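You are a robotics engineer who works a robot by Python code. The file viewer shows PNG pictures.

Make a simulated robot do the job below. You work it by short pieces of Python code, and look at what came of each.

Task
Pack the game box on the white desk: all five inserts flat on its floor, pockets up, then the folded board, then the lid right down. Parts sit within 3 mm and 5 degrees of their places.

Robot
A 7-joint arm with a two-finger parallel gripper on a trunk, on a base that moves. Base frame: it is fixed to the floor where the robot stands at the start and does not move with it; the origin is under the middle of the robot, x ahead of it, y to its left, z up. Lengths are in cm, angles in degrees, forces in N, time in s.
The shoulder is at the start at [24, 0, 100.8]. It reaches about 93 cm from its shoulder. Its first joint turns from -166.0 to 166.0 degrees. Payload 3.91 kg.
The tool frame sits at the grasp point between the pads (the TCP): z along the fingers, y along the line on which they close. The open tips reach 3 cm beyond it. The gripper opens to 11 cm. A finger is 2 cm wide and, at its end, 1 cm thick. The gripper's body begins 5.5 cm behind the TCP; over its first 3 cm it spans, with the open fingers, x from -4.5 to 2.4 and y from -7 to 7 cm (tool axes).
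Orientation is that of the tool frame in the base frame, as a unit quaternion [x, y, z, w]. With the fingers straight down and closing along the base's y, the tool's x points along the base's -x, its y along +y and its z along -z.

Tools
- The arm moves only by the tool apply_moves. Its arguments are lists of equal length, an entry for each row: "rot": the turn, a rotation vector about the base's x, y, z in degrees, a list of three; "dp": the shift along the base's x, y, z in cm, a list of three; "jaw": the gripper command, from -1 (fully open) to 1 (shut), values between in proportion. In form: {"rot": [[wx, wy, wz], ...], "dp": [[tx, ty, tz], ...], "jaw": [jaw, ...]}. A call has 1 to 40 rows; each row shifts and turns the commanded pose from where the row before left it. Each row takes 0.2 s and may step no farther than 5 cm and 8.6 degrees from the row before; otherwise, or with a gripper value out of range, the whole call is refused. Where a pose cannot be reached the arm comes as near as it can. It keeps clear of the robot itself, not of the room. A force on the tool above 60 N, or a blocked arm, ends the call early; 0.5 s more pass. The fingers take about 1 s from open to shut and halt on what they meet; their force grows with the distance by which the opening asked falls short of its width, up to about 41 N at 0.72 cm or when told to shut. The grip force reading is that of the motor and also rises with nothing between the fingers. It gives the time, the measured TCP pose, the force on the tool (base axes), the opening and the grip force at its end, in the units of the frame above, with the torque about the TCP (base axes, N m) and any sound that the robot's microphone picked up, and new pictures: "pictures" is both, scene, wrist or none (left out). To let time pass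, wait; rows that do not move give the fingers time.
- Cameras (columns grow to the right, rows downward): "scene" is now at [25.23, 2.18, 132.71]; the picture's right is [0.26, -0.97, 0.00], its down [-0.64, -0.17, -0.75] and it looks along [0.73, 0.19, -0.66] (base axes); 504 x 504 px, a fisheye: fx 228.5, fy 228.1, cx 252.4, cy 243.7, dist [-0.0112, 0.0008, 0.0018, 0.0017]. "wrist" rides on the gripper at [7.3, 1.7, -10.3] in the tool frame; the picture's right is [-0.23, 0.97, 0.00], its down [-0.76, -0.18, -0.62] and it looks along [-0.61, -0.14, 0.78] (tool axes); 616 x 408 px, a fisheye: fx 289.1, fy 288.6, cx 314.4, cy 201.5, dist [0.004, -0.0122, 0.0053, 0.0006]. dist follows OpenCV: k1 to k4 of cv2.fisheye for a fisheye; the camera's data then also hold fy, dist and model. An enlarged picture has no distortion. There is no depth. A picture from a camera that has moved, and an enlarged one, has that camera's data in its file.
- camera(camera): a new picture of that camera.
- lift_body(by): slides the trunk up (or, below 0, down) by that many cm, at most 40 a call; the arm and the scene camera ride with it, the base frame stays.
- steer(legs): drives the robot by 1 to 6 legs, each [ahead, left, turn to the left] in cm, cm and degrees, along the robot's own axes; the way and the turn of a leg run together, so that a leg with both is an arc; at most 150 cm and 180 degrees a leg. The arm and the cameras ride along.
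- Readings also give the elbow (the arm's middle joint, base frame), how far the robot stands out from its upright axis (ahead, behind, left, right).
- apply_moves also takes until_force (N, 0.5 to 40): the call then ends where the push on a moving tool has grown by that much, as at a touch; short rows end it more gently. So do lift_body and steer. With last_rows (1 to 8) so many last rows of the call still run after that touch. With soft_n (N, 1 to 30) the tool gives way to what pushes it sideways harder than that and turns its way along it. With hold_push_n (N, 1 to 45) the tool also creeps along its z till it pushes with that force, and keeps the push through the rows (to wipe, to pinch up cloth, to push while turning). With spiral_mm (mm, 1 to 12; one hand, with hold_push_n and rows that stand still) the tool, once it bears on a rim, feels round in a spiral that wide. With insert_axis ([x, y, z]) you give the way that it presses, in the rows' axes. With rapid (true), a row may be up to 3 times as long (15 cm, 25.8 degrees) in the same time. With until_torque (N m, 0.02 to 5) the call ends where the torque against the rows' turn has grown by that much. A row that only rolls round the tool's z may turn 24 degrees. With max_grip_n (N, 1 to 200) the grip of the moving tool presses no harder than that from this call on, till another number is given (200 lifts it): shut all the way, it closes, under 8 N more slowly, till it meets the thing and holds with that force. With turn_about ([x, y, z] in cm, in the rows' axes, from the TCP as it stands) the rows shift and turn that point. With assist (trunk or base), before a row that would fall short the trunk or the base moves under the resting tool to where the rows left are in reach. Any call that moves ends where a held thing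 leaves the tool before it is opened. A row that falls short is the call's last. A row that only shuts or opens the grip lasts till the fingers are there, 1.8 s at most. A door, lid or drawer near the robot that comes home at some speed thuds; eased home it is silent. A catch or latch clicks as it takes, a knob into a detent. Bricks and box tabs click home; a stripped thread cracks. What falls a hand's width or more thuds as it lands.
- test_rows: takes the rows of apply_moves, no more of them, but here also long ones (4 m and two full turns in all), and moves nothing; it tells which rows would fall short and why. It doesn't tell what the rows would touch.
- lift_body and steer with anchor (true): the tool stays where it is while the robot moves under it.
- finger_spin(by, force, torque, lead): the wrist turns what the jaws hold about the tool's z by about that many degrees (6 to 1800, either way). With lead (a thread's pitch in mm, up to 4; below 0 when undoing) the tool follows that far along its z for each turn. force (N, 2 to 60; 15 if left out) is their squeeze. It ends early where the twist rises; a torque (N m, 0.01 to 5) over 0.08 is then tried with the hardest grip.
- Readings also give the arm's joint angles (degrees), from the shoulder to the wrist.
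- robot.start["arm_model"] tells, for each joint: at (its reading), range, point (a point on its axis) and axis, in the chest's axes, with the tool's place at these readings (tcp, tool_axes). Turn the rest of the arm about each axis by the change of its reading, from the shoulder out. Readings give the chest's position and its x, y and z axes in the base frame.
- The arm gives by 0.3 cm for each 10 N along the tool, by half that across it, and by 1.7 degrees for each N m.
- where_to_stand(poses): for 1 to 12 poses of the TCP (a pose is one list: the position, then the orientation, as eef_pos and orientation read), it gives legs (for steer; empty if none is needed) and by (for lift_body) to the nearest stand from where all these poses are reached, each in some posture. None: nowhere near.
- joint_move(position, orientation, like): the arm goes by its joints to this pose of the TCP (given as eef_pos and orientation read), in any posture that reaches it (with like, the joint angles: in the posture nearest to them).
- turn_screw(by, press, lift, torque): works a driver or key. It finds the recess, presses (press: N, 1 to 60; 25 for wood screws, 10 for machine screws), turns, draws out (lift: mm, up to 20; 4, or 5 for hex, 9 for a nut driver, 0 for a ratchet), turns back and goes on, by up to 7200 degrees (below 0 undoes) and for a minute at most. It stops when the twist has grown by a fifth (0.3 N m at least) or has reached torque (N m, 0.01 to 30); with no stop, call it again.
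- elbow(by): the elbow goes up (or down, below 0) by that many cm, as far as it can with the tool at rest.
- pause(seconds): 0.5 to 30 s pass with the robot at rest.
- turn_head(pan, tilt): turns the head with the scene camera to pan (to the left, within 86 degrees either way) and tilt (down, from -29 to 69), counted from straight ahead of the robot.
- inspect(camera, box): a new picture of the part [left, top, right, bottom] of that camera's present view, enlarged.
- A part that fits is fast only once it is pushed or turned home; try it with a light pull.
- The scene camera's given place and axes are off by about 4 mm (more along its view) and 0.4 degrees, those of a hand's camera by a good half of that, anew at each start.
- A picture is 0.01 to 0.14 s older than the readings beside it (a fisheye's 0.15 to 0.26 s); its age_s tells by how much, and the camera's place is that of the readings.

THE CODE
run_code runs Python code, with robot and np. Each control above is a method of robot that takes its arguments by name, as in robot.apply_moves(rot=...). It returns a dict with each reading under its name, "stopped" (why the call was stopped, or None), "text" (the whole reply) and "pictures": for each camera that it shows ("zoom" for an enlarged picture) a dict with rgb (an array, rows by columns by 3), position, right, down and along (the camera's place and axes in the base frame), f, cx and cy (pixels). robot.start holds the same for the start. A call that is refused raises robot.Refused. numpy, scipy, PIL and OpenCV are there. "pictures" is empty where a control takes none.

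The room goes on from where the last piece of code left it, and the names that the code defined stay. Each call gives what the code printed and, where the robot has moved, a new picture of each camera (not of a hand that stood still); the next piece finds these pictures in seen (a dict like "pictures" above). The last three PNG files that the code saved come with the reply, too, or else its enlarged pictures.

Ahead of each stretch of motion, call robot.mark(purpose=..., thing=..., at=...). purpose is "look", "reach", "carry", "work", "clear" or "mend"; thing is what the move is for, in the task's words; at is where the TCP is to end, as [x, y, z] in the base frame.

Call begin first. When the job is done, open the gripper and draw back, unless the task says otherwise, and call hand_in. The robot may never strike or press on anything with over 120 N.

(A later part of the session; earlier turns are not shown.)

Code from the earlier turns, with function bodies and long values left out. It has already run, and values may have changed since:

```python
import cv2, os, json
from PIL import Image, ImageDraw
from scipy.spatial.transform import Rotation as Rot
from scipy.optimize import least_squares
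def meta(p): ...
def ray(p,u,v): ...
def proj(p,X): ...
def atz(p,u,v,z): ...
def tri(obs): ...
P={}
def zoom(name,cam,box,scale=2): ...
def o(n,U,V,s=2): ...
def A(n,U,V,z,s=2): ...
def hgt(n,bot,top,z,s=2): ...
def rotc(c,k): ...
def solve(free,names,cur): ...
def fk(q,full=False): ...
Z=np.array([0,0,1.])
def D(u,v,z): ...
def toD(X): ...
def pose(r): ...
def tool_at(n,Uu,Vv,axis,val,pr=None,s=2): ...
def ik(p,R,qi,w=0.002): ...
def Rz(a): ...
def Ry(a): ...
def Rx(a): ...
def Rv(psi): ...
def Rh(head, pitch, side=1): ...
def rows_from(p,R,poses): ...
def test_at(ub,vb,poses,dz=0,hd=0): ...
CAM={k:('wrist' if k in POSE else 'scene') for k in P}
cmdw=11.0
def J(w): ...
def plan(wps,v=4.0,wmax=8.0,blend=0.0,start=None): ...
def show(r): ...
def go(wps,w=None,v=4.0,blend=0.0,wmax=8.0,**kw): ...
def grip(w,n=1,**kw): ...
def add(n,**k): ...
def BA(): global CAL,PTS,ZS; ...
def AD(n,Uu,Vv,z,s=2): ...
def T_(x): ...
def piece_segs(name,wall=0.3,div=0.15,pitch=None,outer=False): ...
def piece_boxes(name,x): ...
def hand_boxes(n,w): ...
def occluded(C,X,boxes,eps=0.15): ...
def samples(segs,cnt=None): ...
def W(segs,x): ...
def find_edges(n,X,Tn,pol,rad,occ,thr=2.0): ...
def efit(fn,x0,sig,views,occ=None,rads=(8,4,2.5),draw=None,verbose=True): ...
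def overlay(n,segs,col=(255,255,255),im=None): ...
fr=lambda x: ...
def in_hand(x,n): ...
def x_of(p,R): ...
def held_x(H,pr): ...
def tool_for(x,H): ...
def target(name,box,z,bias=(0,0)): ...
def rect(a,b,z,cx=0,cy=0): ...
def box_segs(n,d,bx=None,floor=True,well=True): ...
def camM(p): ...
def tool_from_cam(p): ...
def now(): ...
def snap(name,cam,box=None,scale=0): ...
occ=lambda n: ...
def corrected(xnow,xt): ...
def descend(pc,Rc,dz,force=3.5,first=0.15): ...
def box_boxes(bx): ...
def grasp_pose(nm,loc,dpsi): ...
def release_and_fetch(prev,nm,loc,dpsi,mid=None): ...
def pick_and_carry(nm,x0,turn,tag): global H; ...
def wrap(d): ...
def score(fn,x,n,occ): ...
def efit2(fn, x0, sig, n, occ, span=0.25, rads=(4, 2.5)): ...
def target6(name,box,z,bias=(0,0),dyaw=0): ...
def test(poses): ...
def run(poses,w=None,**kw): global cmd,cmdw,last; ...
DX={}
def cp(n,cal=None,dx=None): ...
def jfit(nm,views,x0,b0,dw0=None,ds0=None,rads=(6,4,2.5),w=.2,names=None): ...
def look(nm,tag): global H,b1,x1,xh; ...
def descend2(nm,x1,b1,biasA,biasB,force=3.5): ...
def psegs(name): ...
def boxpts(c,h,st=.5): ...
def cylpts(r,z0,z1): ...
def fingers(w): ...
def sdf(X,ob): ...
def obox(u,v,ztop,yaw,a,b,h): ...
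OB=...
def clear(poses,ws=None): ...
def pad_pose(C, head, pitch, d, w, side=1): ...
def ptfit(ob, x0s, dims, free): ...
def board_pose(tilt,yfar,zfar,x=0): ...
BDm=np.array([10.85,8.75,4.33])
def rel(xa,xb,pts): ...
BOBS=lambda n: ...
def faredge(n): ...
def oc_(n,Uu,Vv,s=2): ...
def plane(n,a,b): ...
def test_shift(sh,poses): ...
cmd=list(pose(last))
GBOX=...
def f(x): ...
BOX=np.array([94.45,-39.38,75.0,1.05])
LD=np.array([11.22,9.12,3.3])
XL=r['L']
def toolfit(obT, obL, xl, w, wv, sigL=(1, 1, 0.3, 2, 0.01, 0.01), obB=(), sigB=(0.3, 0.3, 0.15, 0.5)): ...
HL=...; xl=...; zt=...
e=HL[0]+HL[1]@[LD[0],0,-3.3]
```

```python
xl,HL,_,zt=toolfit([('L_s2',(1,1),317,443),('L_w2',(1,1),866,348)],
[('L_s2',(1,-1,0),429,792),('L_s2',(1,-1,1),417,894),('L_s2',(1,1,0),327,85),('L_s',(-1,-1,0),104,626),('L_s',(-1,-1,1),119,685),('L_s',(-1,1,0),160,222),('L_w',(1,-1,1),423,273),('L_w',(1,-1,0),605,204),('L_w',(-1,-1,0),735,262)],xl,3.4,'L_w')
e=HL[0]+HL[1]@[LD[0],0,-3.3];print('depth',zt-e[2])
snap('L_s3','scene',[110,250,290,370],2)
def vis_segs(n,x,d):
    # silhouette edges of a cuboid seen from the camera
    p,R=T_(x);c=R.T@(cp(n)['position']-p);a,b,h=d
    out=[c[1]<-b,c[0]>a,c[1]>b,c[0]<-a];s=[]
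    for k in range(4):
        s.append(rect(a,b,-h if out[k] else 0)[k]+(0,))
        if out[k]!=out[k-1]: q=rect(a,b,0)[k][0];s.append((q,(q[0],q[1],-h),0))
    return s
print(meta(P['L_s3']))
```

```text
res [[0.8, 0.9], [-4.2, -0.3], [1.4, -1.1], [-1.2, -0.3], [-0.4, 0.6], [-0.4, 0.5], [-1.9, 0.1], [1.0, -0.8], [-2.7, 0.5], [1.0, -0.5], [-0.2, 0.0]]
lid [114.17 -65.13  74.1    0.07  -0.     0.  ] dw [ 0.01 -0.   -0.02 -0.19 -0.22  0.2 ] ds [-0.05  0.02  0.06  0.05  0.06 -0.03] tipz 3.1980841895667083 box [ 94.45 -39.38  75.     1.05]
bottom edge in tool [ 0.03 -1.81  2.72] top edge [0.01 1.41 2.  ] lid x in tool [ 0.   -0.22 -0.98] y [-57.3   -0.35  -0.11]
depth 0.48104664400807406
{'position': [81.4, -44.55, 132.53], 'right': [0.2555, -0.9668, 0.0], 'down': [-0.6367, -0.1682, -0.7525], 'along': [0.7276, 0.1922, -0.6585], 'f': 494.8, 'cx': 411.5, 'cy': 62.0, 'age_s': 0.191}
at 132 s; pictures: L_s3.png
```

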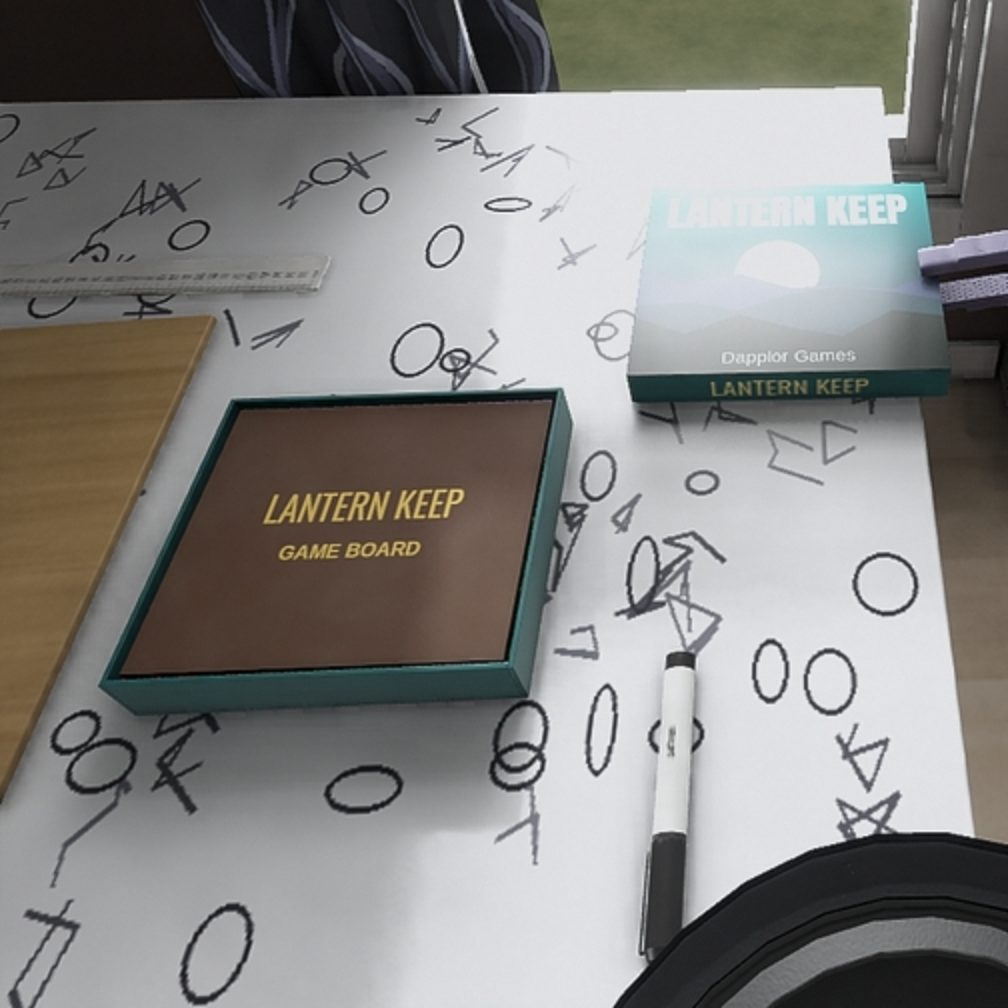

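```python
tg=cmd[0]+cmd[1]@np.array([0,-0.04,-.17])
robot.mark(purpose='mend',thing='lid',at=tg.tolist())
grip(4.0)
run([(tg,cmd[1])]*3,[4.0,4.0,0])
snap('M_s','scene',[200,235,300,335]);snap('M_w','wrist',[110,0,510,300],2);snap('M_s2','scene',[260,256,310,306],2);snap('M_w2','wrist',[255,100,385,230],2);
def shift(n1,n2,box):
    a=cv2.cvtColor(P[n1]['rgb'],cv2.COLOR_RGB2GRAY).astype(np.float32);b=cv2.cvtColor(P[n2]['rgb'],cv2.COLOR_RGB2GRAY).astype(np.float32)
    l,t,r_,b_=[v//2 for v in box];T=a[t:b_,l:r_];m=cv2.matchTemplate(b,T,cv2.TM_CCOEFF_NORMED);y,x=np.unravel_index(m.argmax(),m.shape)
    Wm=np.float32([[1,0,x],[0,1,y]]);_,Wm=cv2.findTransformECC(T,b,Wm,cv2.MOTION_TRANSLATION);return 2*(Wm[:,2]-[l,t])
print('hand',shift('L_s2','M_s2',(680,100,860,640)),'lid',shift('L_s2','M_s2',(20,100,280,260)))
```

```text
t 132.9 stop None | uvz [114.21 -78.49  73.27] err [ 0.07 -0.02 -0.15] rerr [-0.35 -0.23 -0.03] F [-1.24  0.06  0.3 ] T [0.01 0.03 0.01] w 4.0 gf 0.0 q [50.4, 58.3, -80.7, 67.4, 135.0, -90.1, -4.6] elb [ 78.94 -94.83  82.03] chest [70.23, -46.7, 100.6]
    mean force [0.03, -0.12, -0.06]
    joints allow a turn about the tool's z of [190.0, -170.0]
t 134.2 stop None | uvz [114.24 -78.73  73.24] err [ 0.09 -0.08 -0.18] rerr [-0.42 -0.22 -0.05] F [-0.03  0.95 -0.5 ] T [-0.1   0.03  0.  ] w 3.37 gf 26.1 q [50.4, 58.4, -80.6, 67.2, 135.0, -90.4, -4.7] elb [ 78.5  -94.87  82.06] chest [70.23, -46.7, 100.6]
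    mean force [-0.04, 0.01, 0.57]
    joints allow a turn about the tool's z of [190.0, -170.0]
hand [10.75 -0.38] lid [0.08 0.08]
at 134 s; pictures: scene, wrist, M_w.png, M_s2.png, M_w2.png
```

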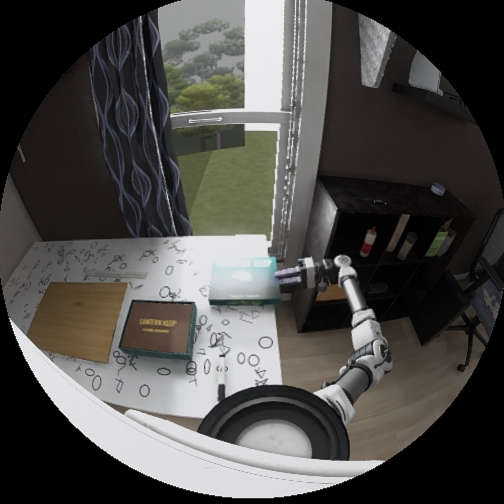

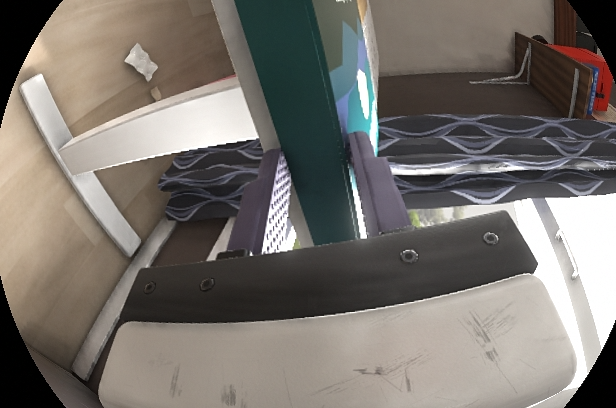

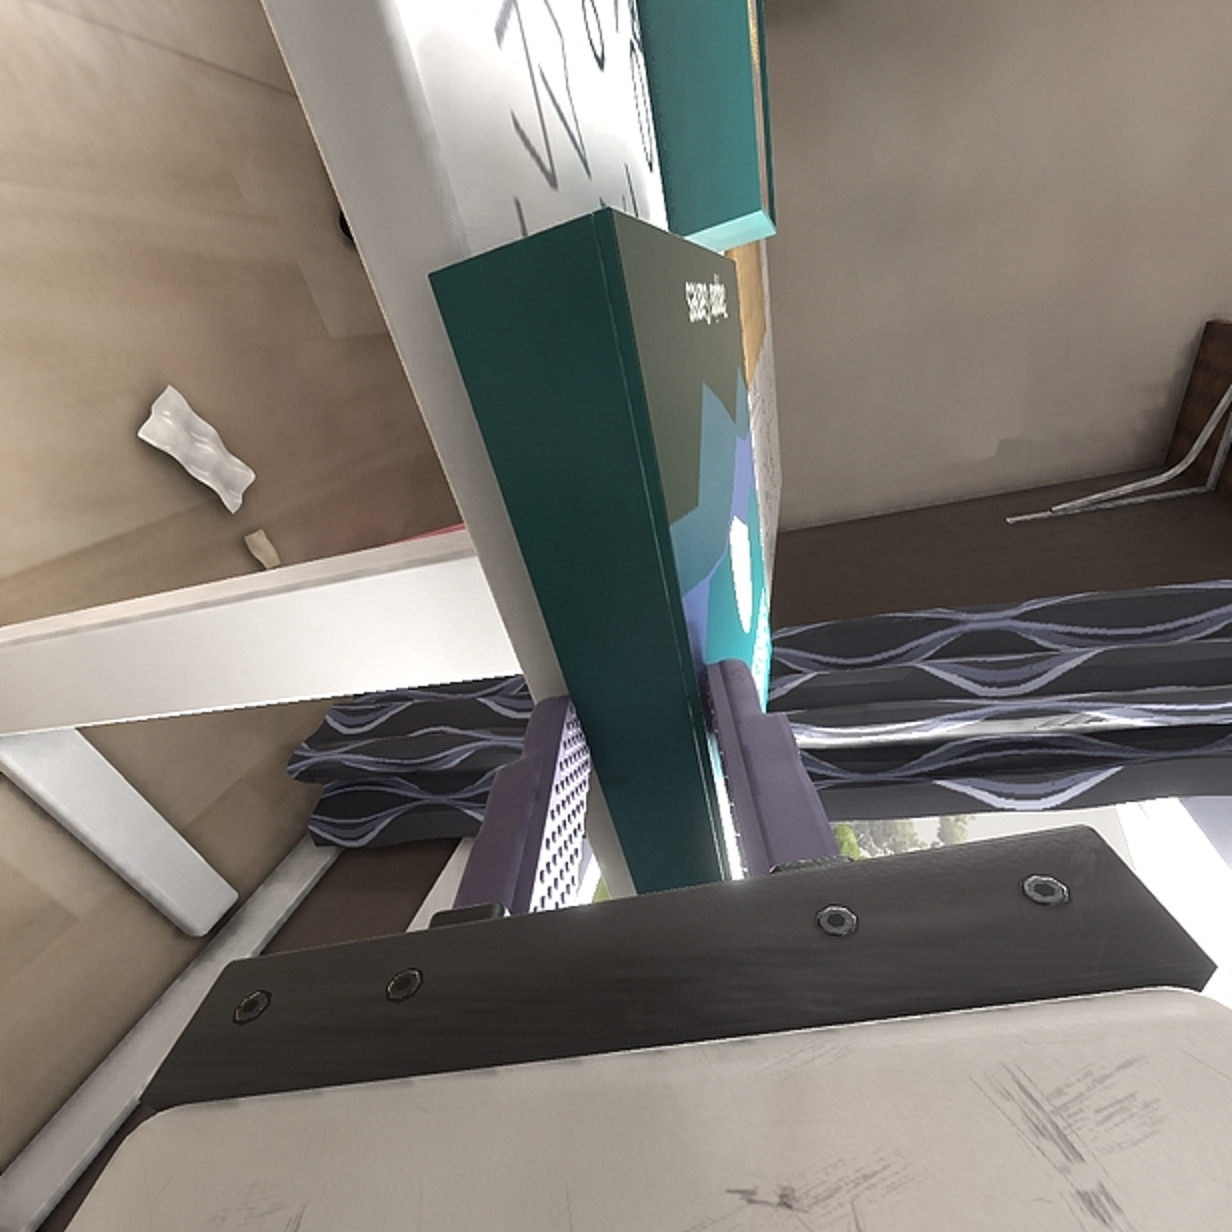

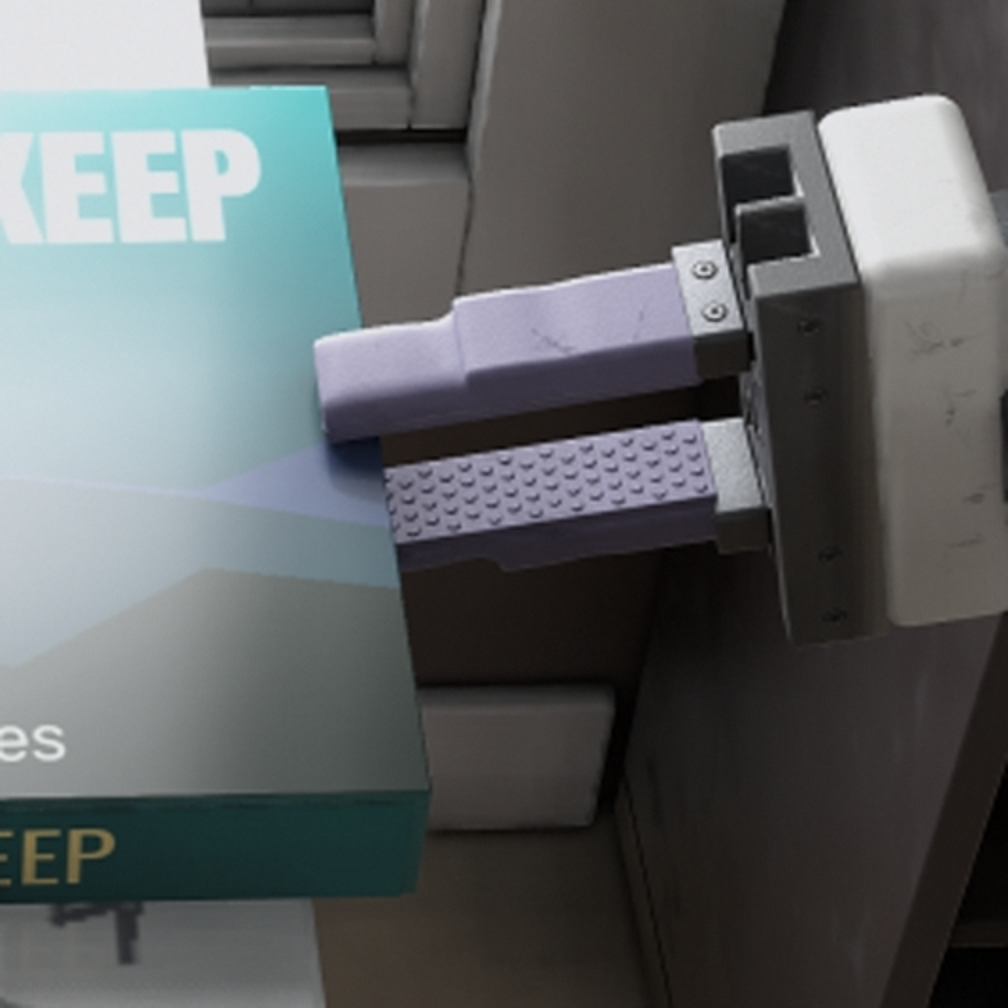

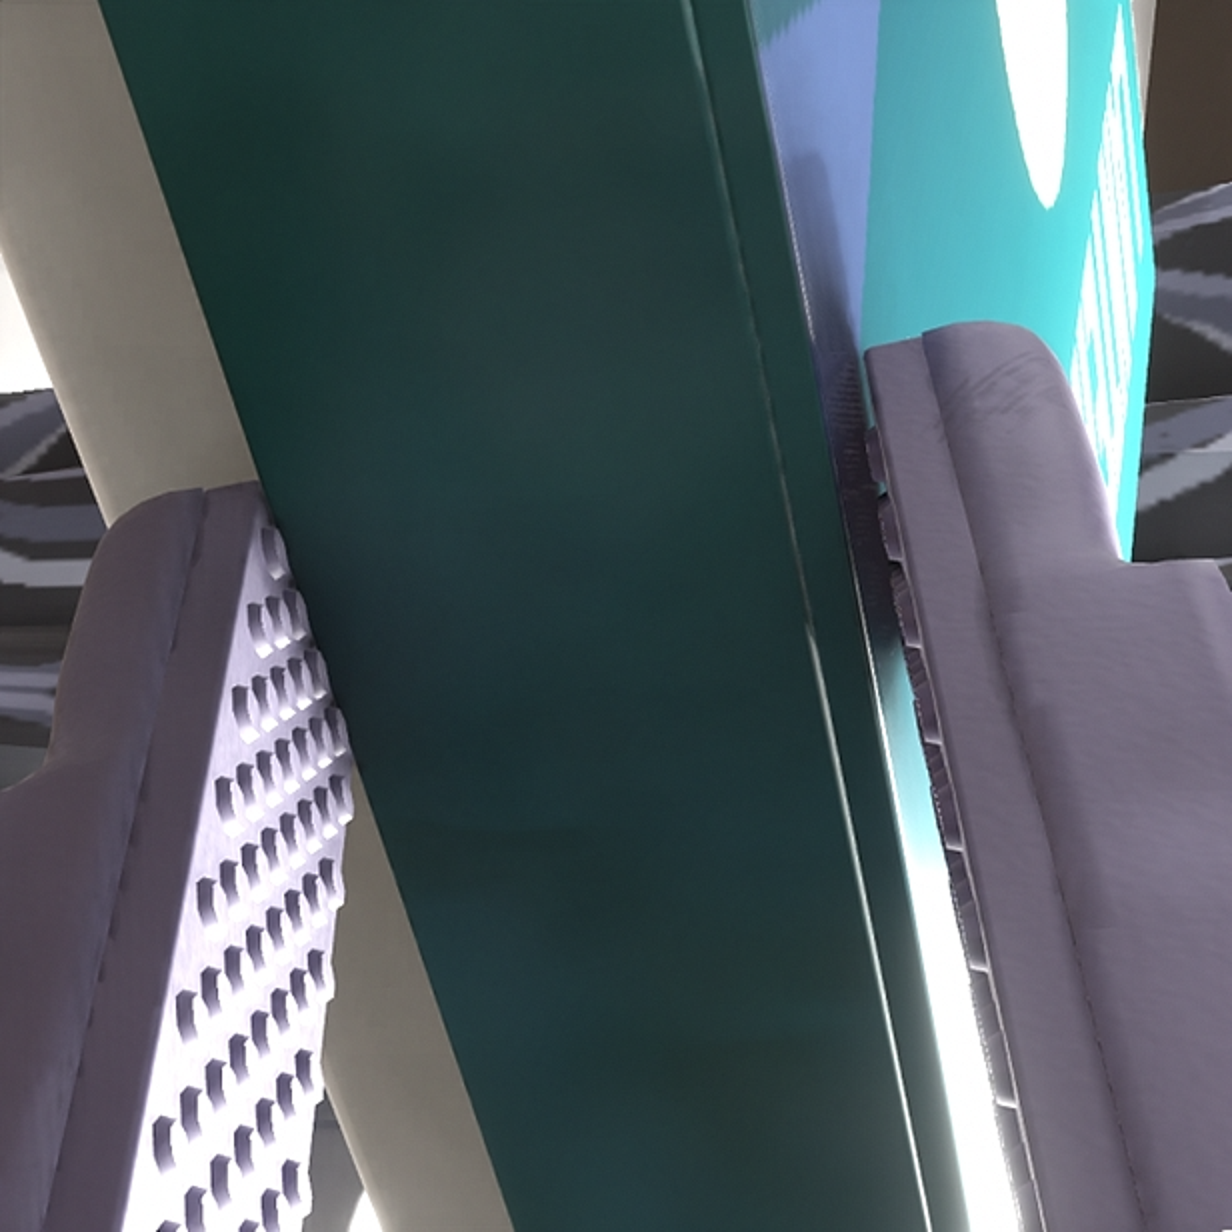

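```python
HL=(HL[0]+[0,.04,.21],HL[1])
pt,Rt=tool_for(np.r_[BOX[:2],BOX[2]+1.5,BOX[3],0,0],HL)
robot.mark(purpose='carry',thing='lid',at=pt.tolist())
run([(cmd[0]+z*Z,cmd[1]) for z in [.1,.3,.6,1.0,1.3,1.5,1.5]])
snap('N_s','scene',[200,235,300,335],2);snap('N_w','wrist',[110,0,510,300],2);snap('N_w2','wrist',[255,100,385,230],2);
```

```text
t 135.7 stop None | uvz [114.18 -78.77  74.74] err [ 0.03 -0.13 -0.18] rerr [-0.58 -0.2  -0.05] F [ 0.63 -1.02 -0.8 ] T [-0.14 -0.04 -0.02] w 3.37 gf 26.5 q [51.1, 59.0, -79.9, 69.3, 135.0, -90.1, -2.7] elb [ 78.67 -95.46  82.78] chest [70.23, -46.7, 100.6]
    joints allow a turn about the tool's z of [190.0, -180.0]
at 136 s; pictures: scene, wrist, N_s.png, N_w.png, N_w2.png
```

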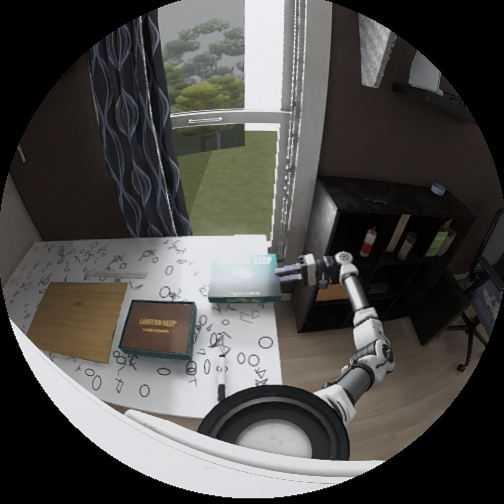

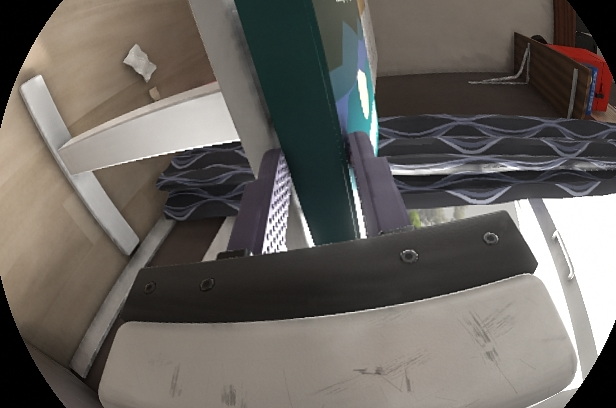

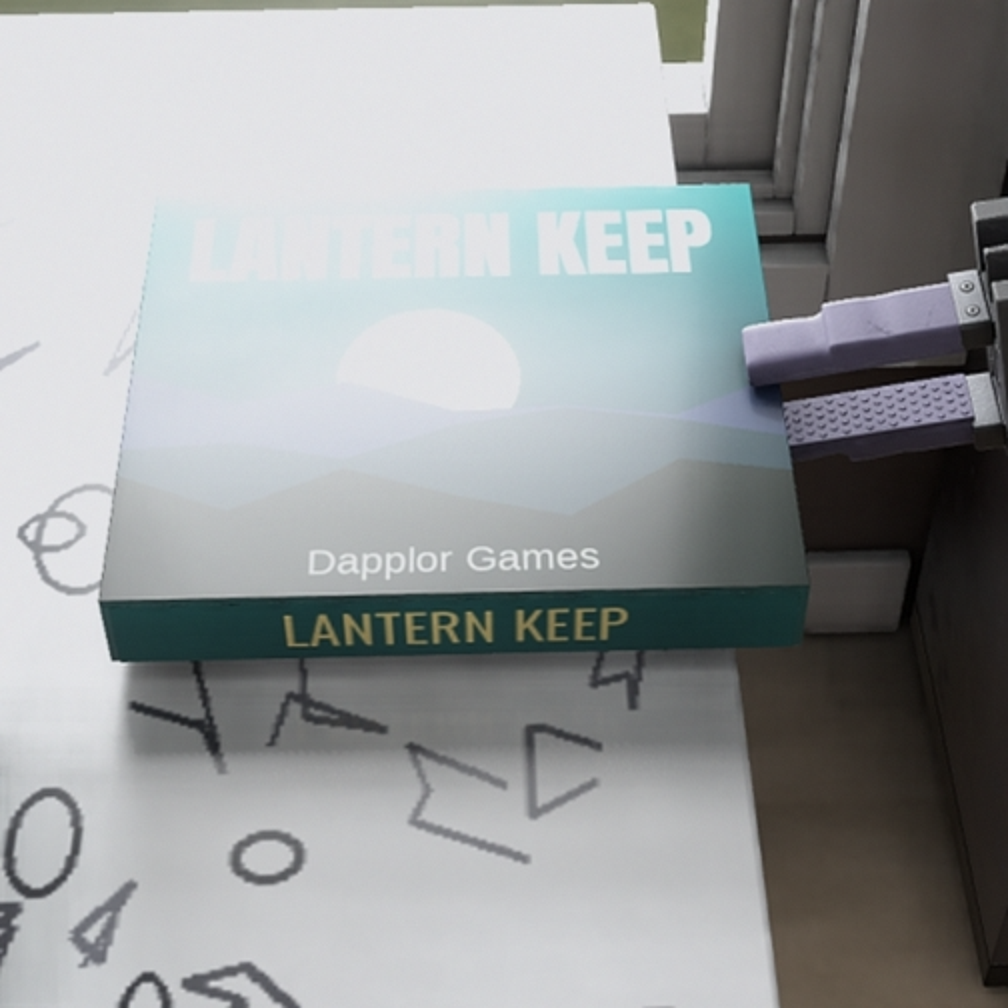

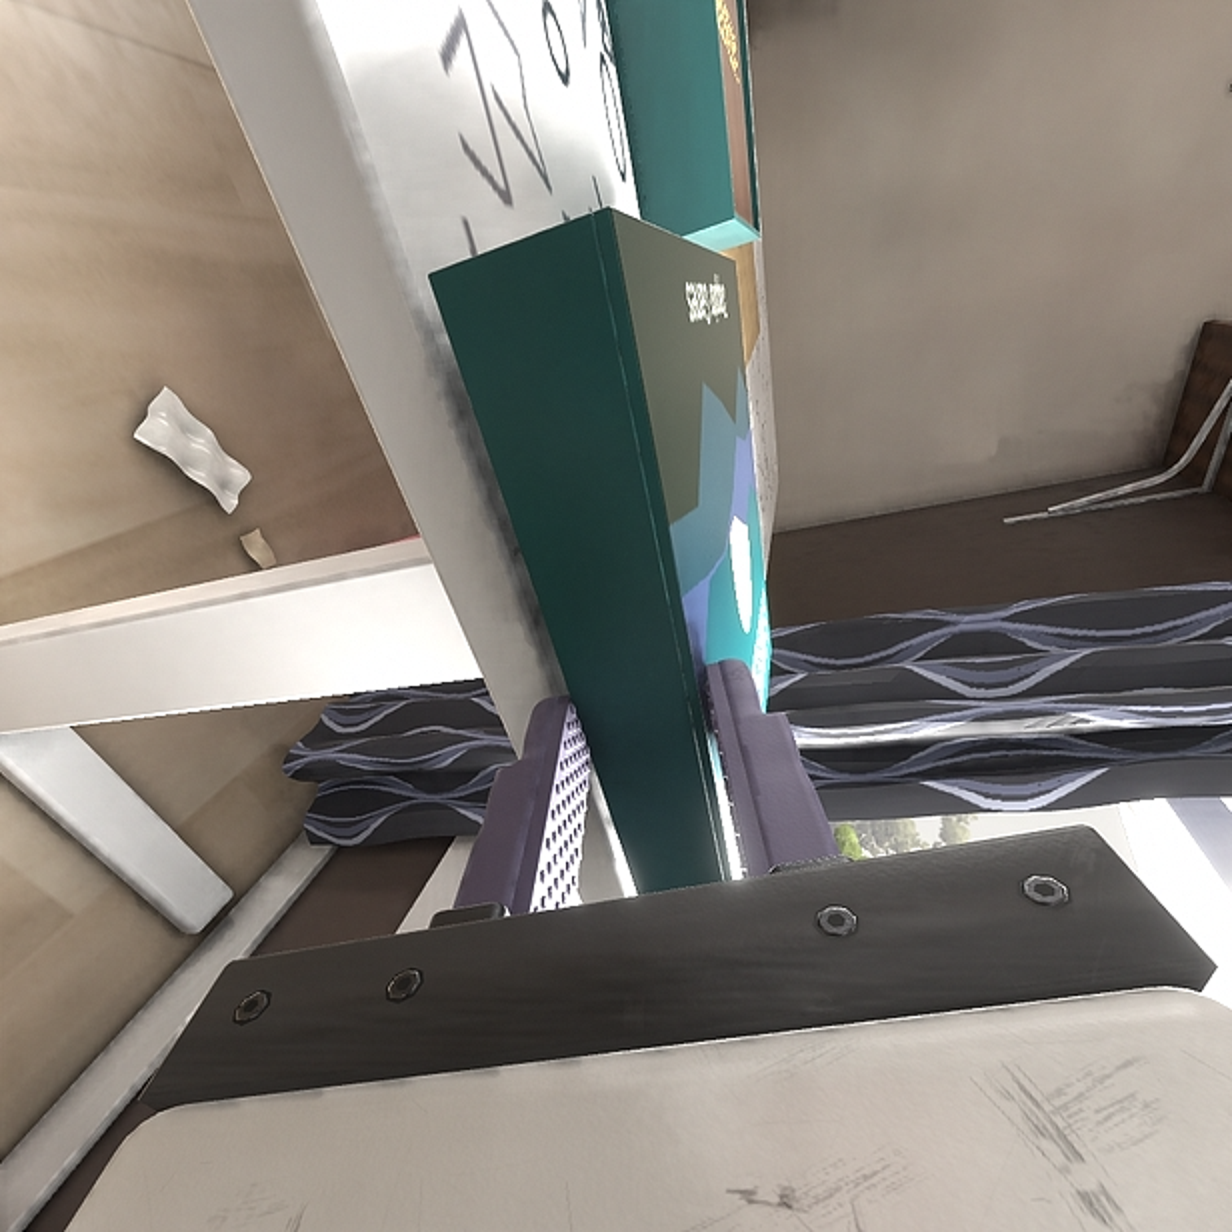

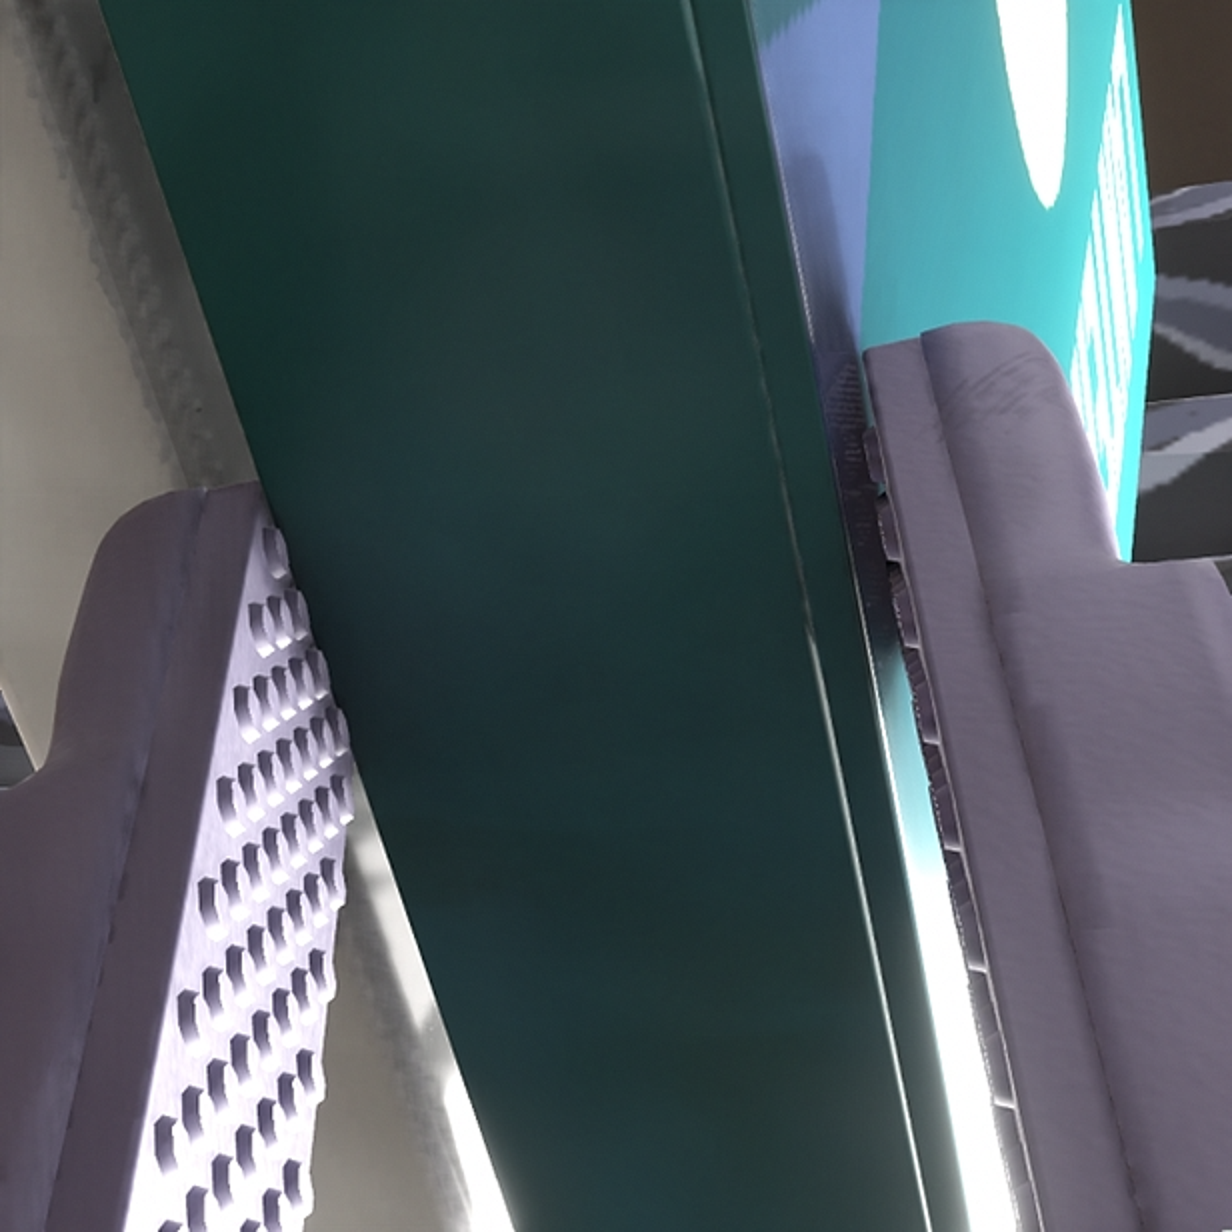

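```python
p,R=T_(xl);a,b=cmd[0]-1.5*Z,cmd[1]
HLc=(b.T@(p-a),b.T@R)
BOX=np.array([94.4,-39.36,75.1,1.05])
pt,Rt=tool_for(np.r_[BOX[:2],BOX[2]+3.95,BOX[3],0.25,0],HLc);print(toD(pt))
path=plan([(cmd[0]+4.8*Z,cmd[1]),(pt+1.4*Z,Rt),(pt,Rt)],v=2.0,blend=.5)
OB.pop('lid');clear(path)
LP=boxpts((0,0,-1.65),(11.22,9.12,1.65),1)
print([round(float(sdf(q[0]+(HLc[0]+LP@HLc[1].T)@q[1].T,OB['box']).min()),1) for q in path])
assert test(path)
run(path+[path[-1]]*2)
snap('O_s','scene',[104,276,204,376],2);snap('O_w','wrist',[110,0,510,300],2);snap('O_s2','scene',[160,290,230,370],2);
```

```text
[ 94.61 -52.87  78.31]
{('fing', 'box'): (1.72, 20)}
[4.2, 4.2, 4.2, 3.4, 2.3, 2.1, 2.1, 2.1, 2.1, 2.1, 2.1, 2.1, 2.1, 2.1, 2.1, 2.1, 2.1, 2.1, 2.0, 1.3, 0.7]
every row is in reach
t 140.4 stop None | uvz [ 94.88 -52.84  78.15] err [ 0.27  0.03 -0.16] rerr [-0.52 -0.21  0.05] F [-0.34 -0.11 -1.3 ] T [-0.15 -0.03  0.02] w 3.37 gf 26.1 q [72.2, 51.6, -108.6, 129.7, 114.3, -53.7, 24.6] elb [ 67.21 -95.09  77.31] chest [70.23, -46.7, 100.56]
    mean force [0.04, 0.03, -1.68]
    joints allow a turn about the tool's z of [180.0, -200.0]
at 140 s; pictures: scene, wrist, O_s.png, O_w.png, O_s2.png
```

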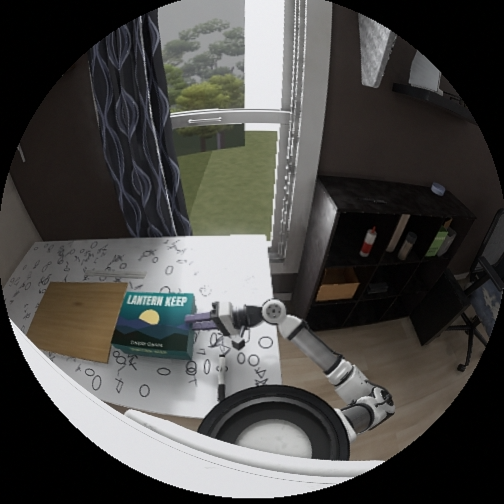

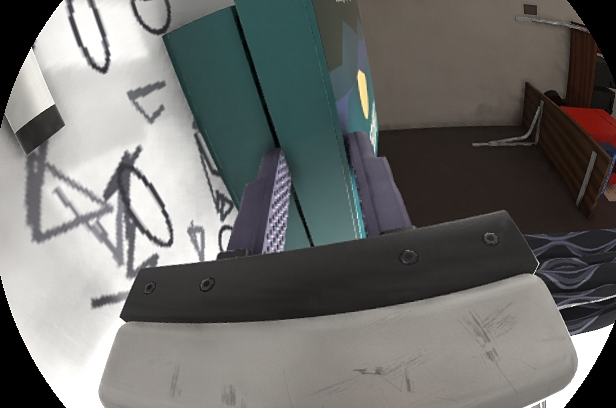

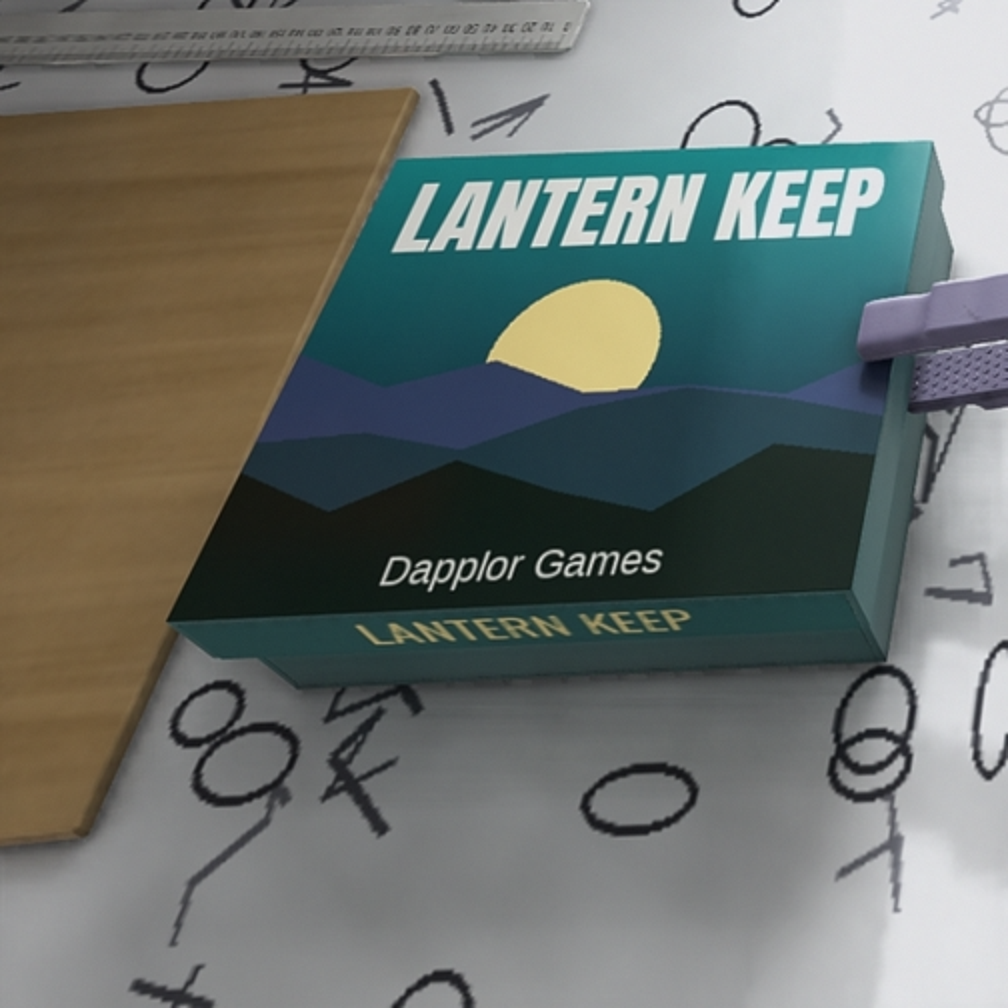

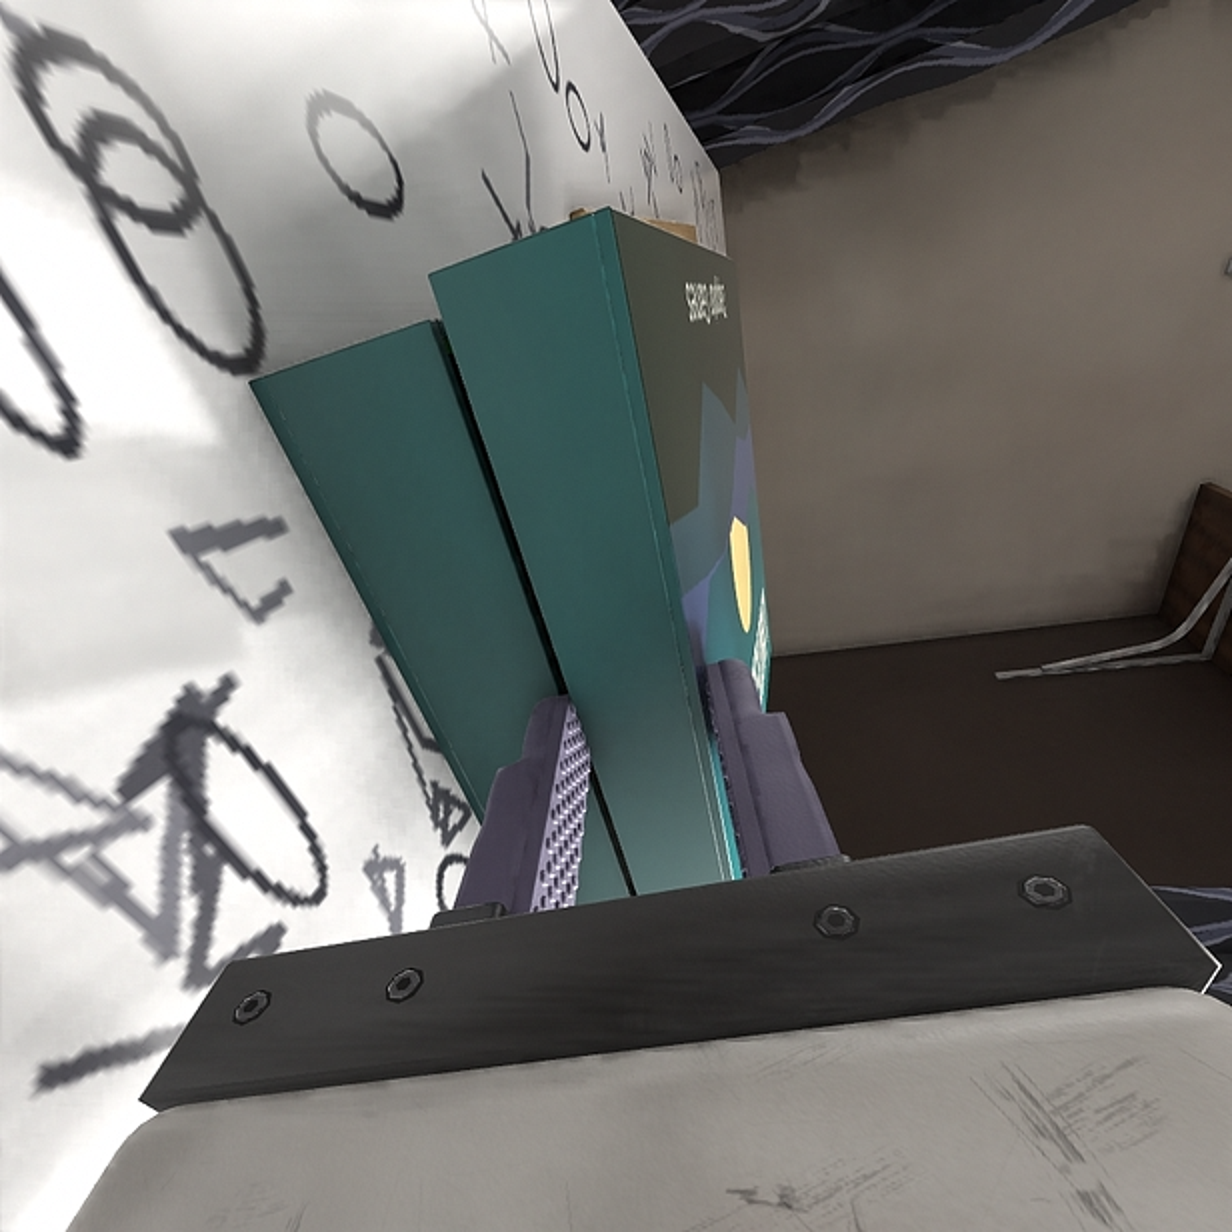

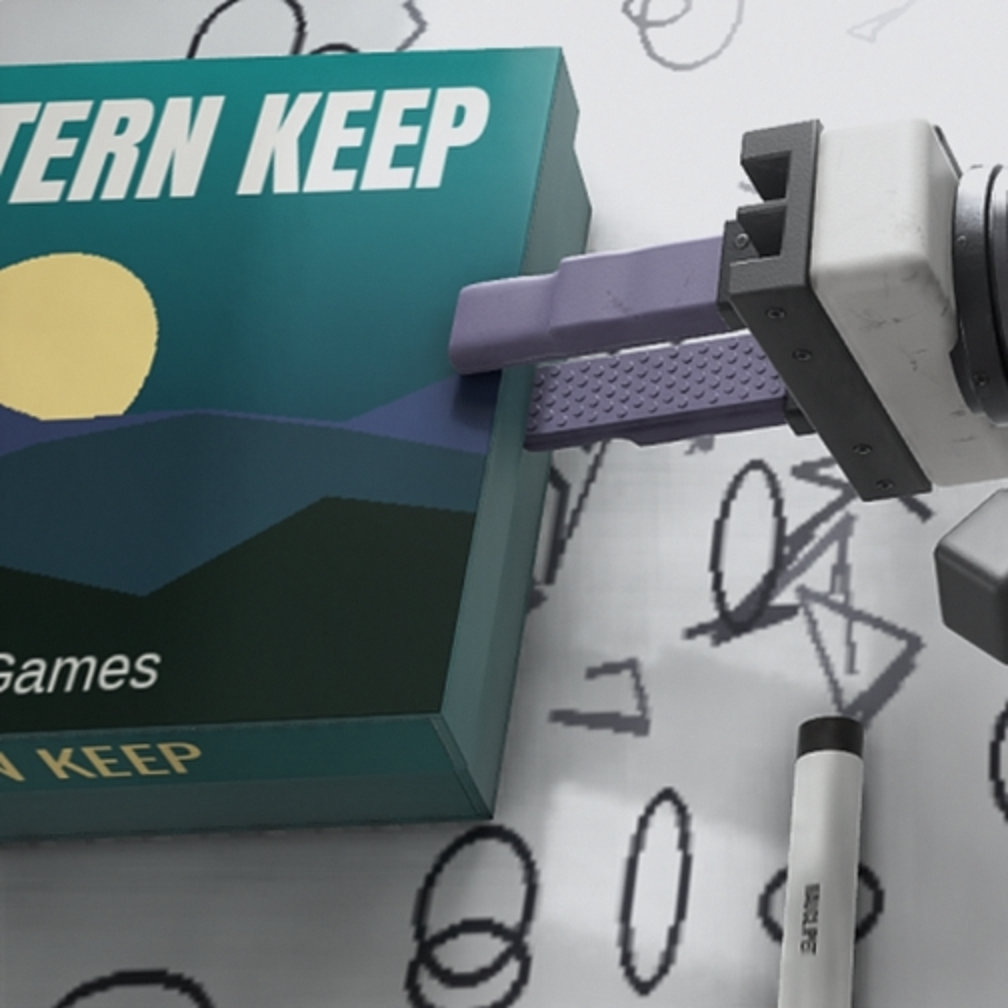

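```python
print(OB)
print(GBOX)
print(toD(cmd[0]),cmdw)
```

```text
{'desk': (array([102.29,  25.15,  69.18]), array([[ 0.29,  0.96,  0.  ],
       [-0.96,  0.29,  0.  ],
       [ 0.  ,  0.  ,  1.  ]]), array([69.2, 35.4,  1.5])), 'box': (array([101.78, -10.58,  72.83]), array([[ 0.3 ,  0.95,  0.  ],
       [-0.95,  0.3 ,  0.  ],
       [ 0.  ,  0.  ,  1.  ]]), array([10.85,  8.75,  2.17])), 'pen': (array([ 95.58, -33.24,  71.64]), array([[ 0.29,  0.96,  0.  ],
       [-0.96,  0.29,  0.  ],
       [ 0.  ,  0.  ,  1.  ]]), array([1. , 7.5, 0.9])), 'shelf': (array([178.16, -92.72,  45.5 ]), array([[ 0.29,  0.96,  0.  ],
       [-0.96,  0.29,  0.  ],
       [ 0.  ,  0.  ,  1.  ]]), array([43. , 16. , 45.5]))}
[('G_box', 'B', (-1, 1, 0), 346, 150), ('G_box', 'B', (1, 1, 0), 958, 128), ('G_box', 'B', (-1, -1, 0), 99, 682), ('G_box', 'B', (1, -1, 0), 865, 646), ('G_box', 'B', (-1, -1, 1), 167, 737), ('G_box', 'B', (1, -1, 1), 894, 701), ('G_box', 'B', (1, 1, 1), 979, 193)]
[ 94.61 -52.87  78.31] 0
at 140 s; pictures: none, as the robot has not moved
```

```python
for n in ['O_s','O_s2','O_w']:
    im=Image.fromarray(P[n]['rgb']);im.resize((im.width*2,im.height*2),Image.BICUBIC).save(n+'.png')
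```

```text
at 140 s; pictures: O_s.png, O_s2.png, O_w.png
```

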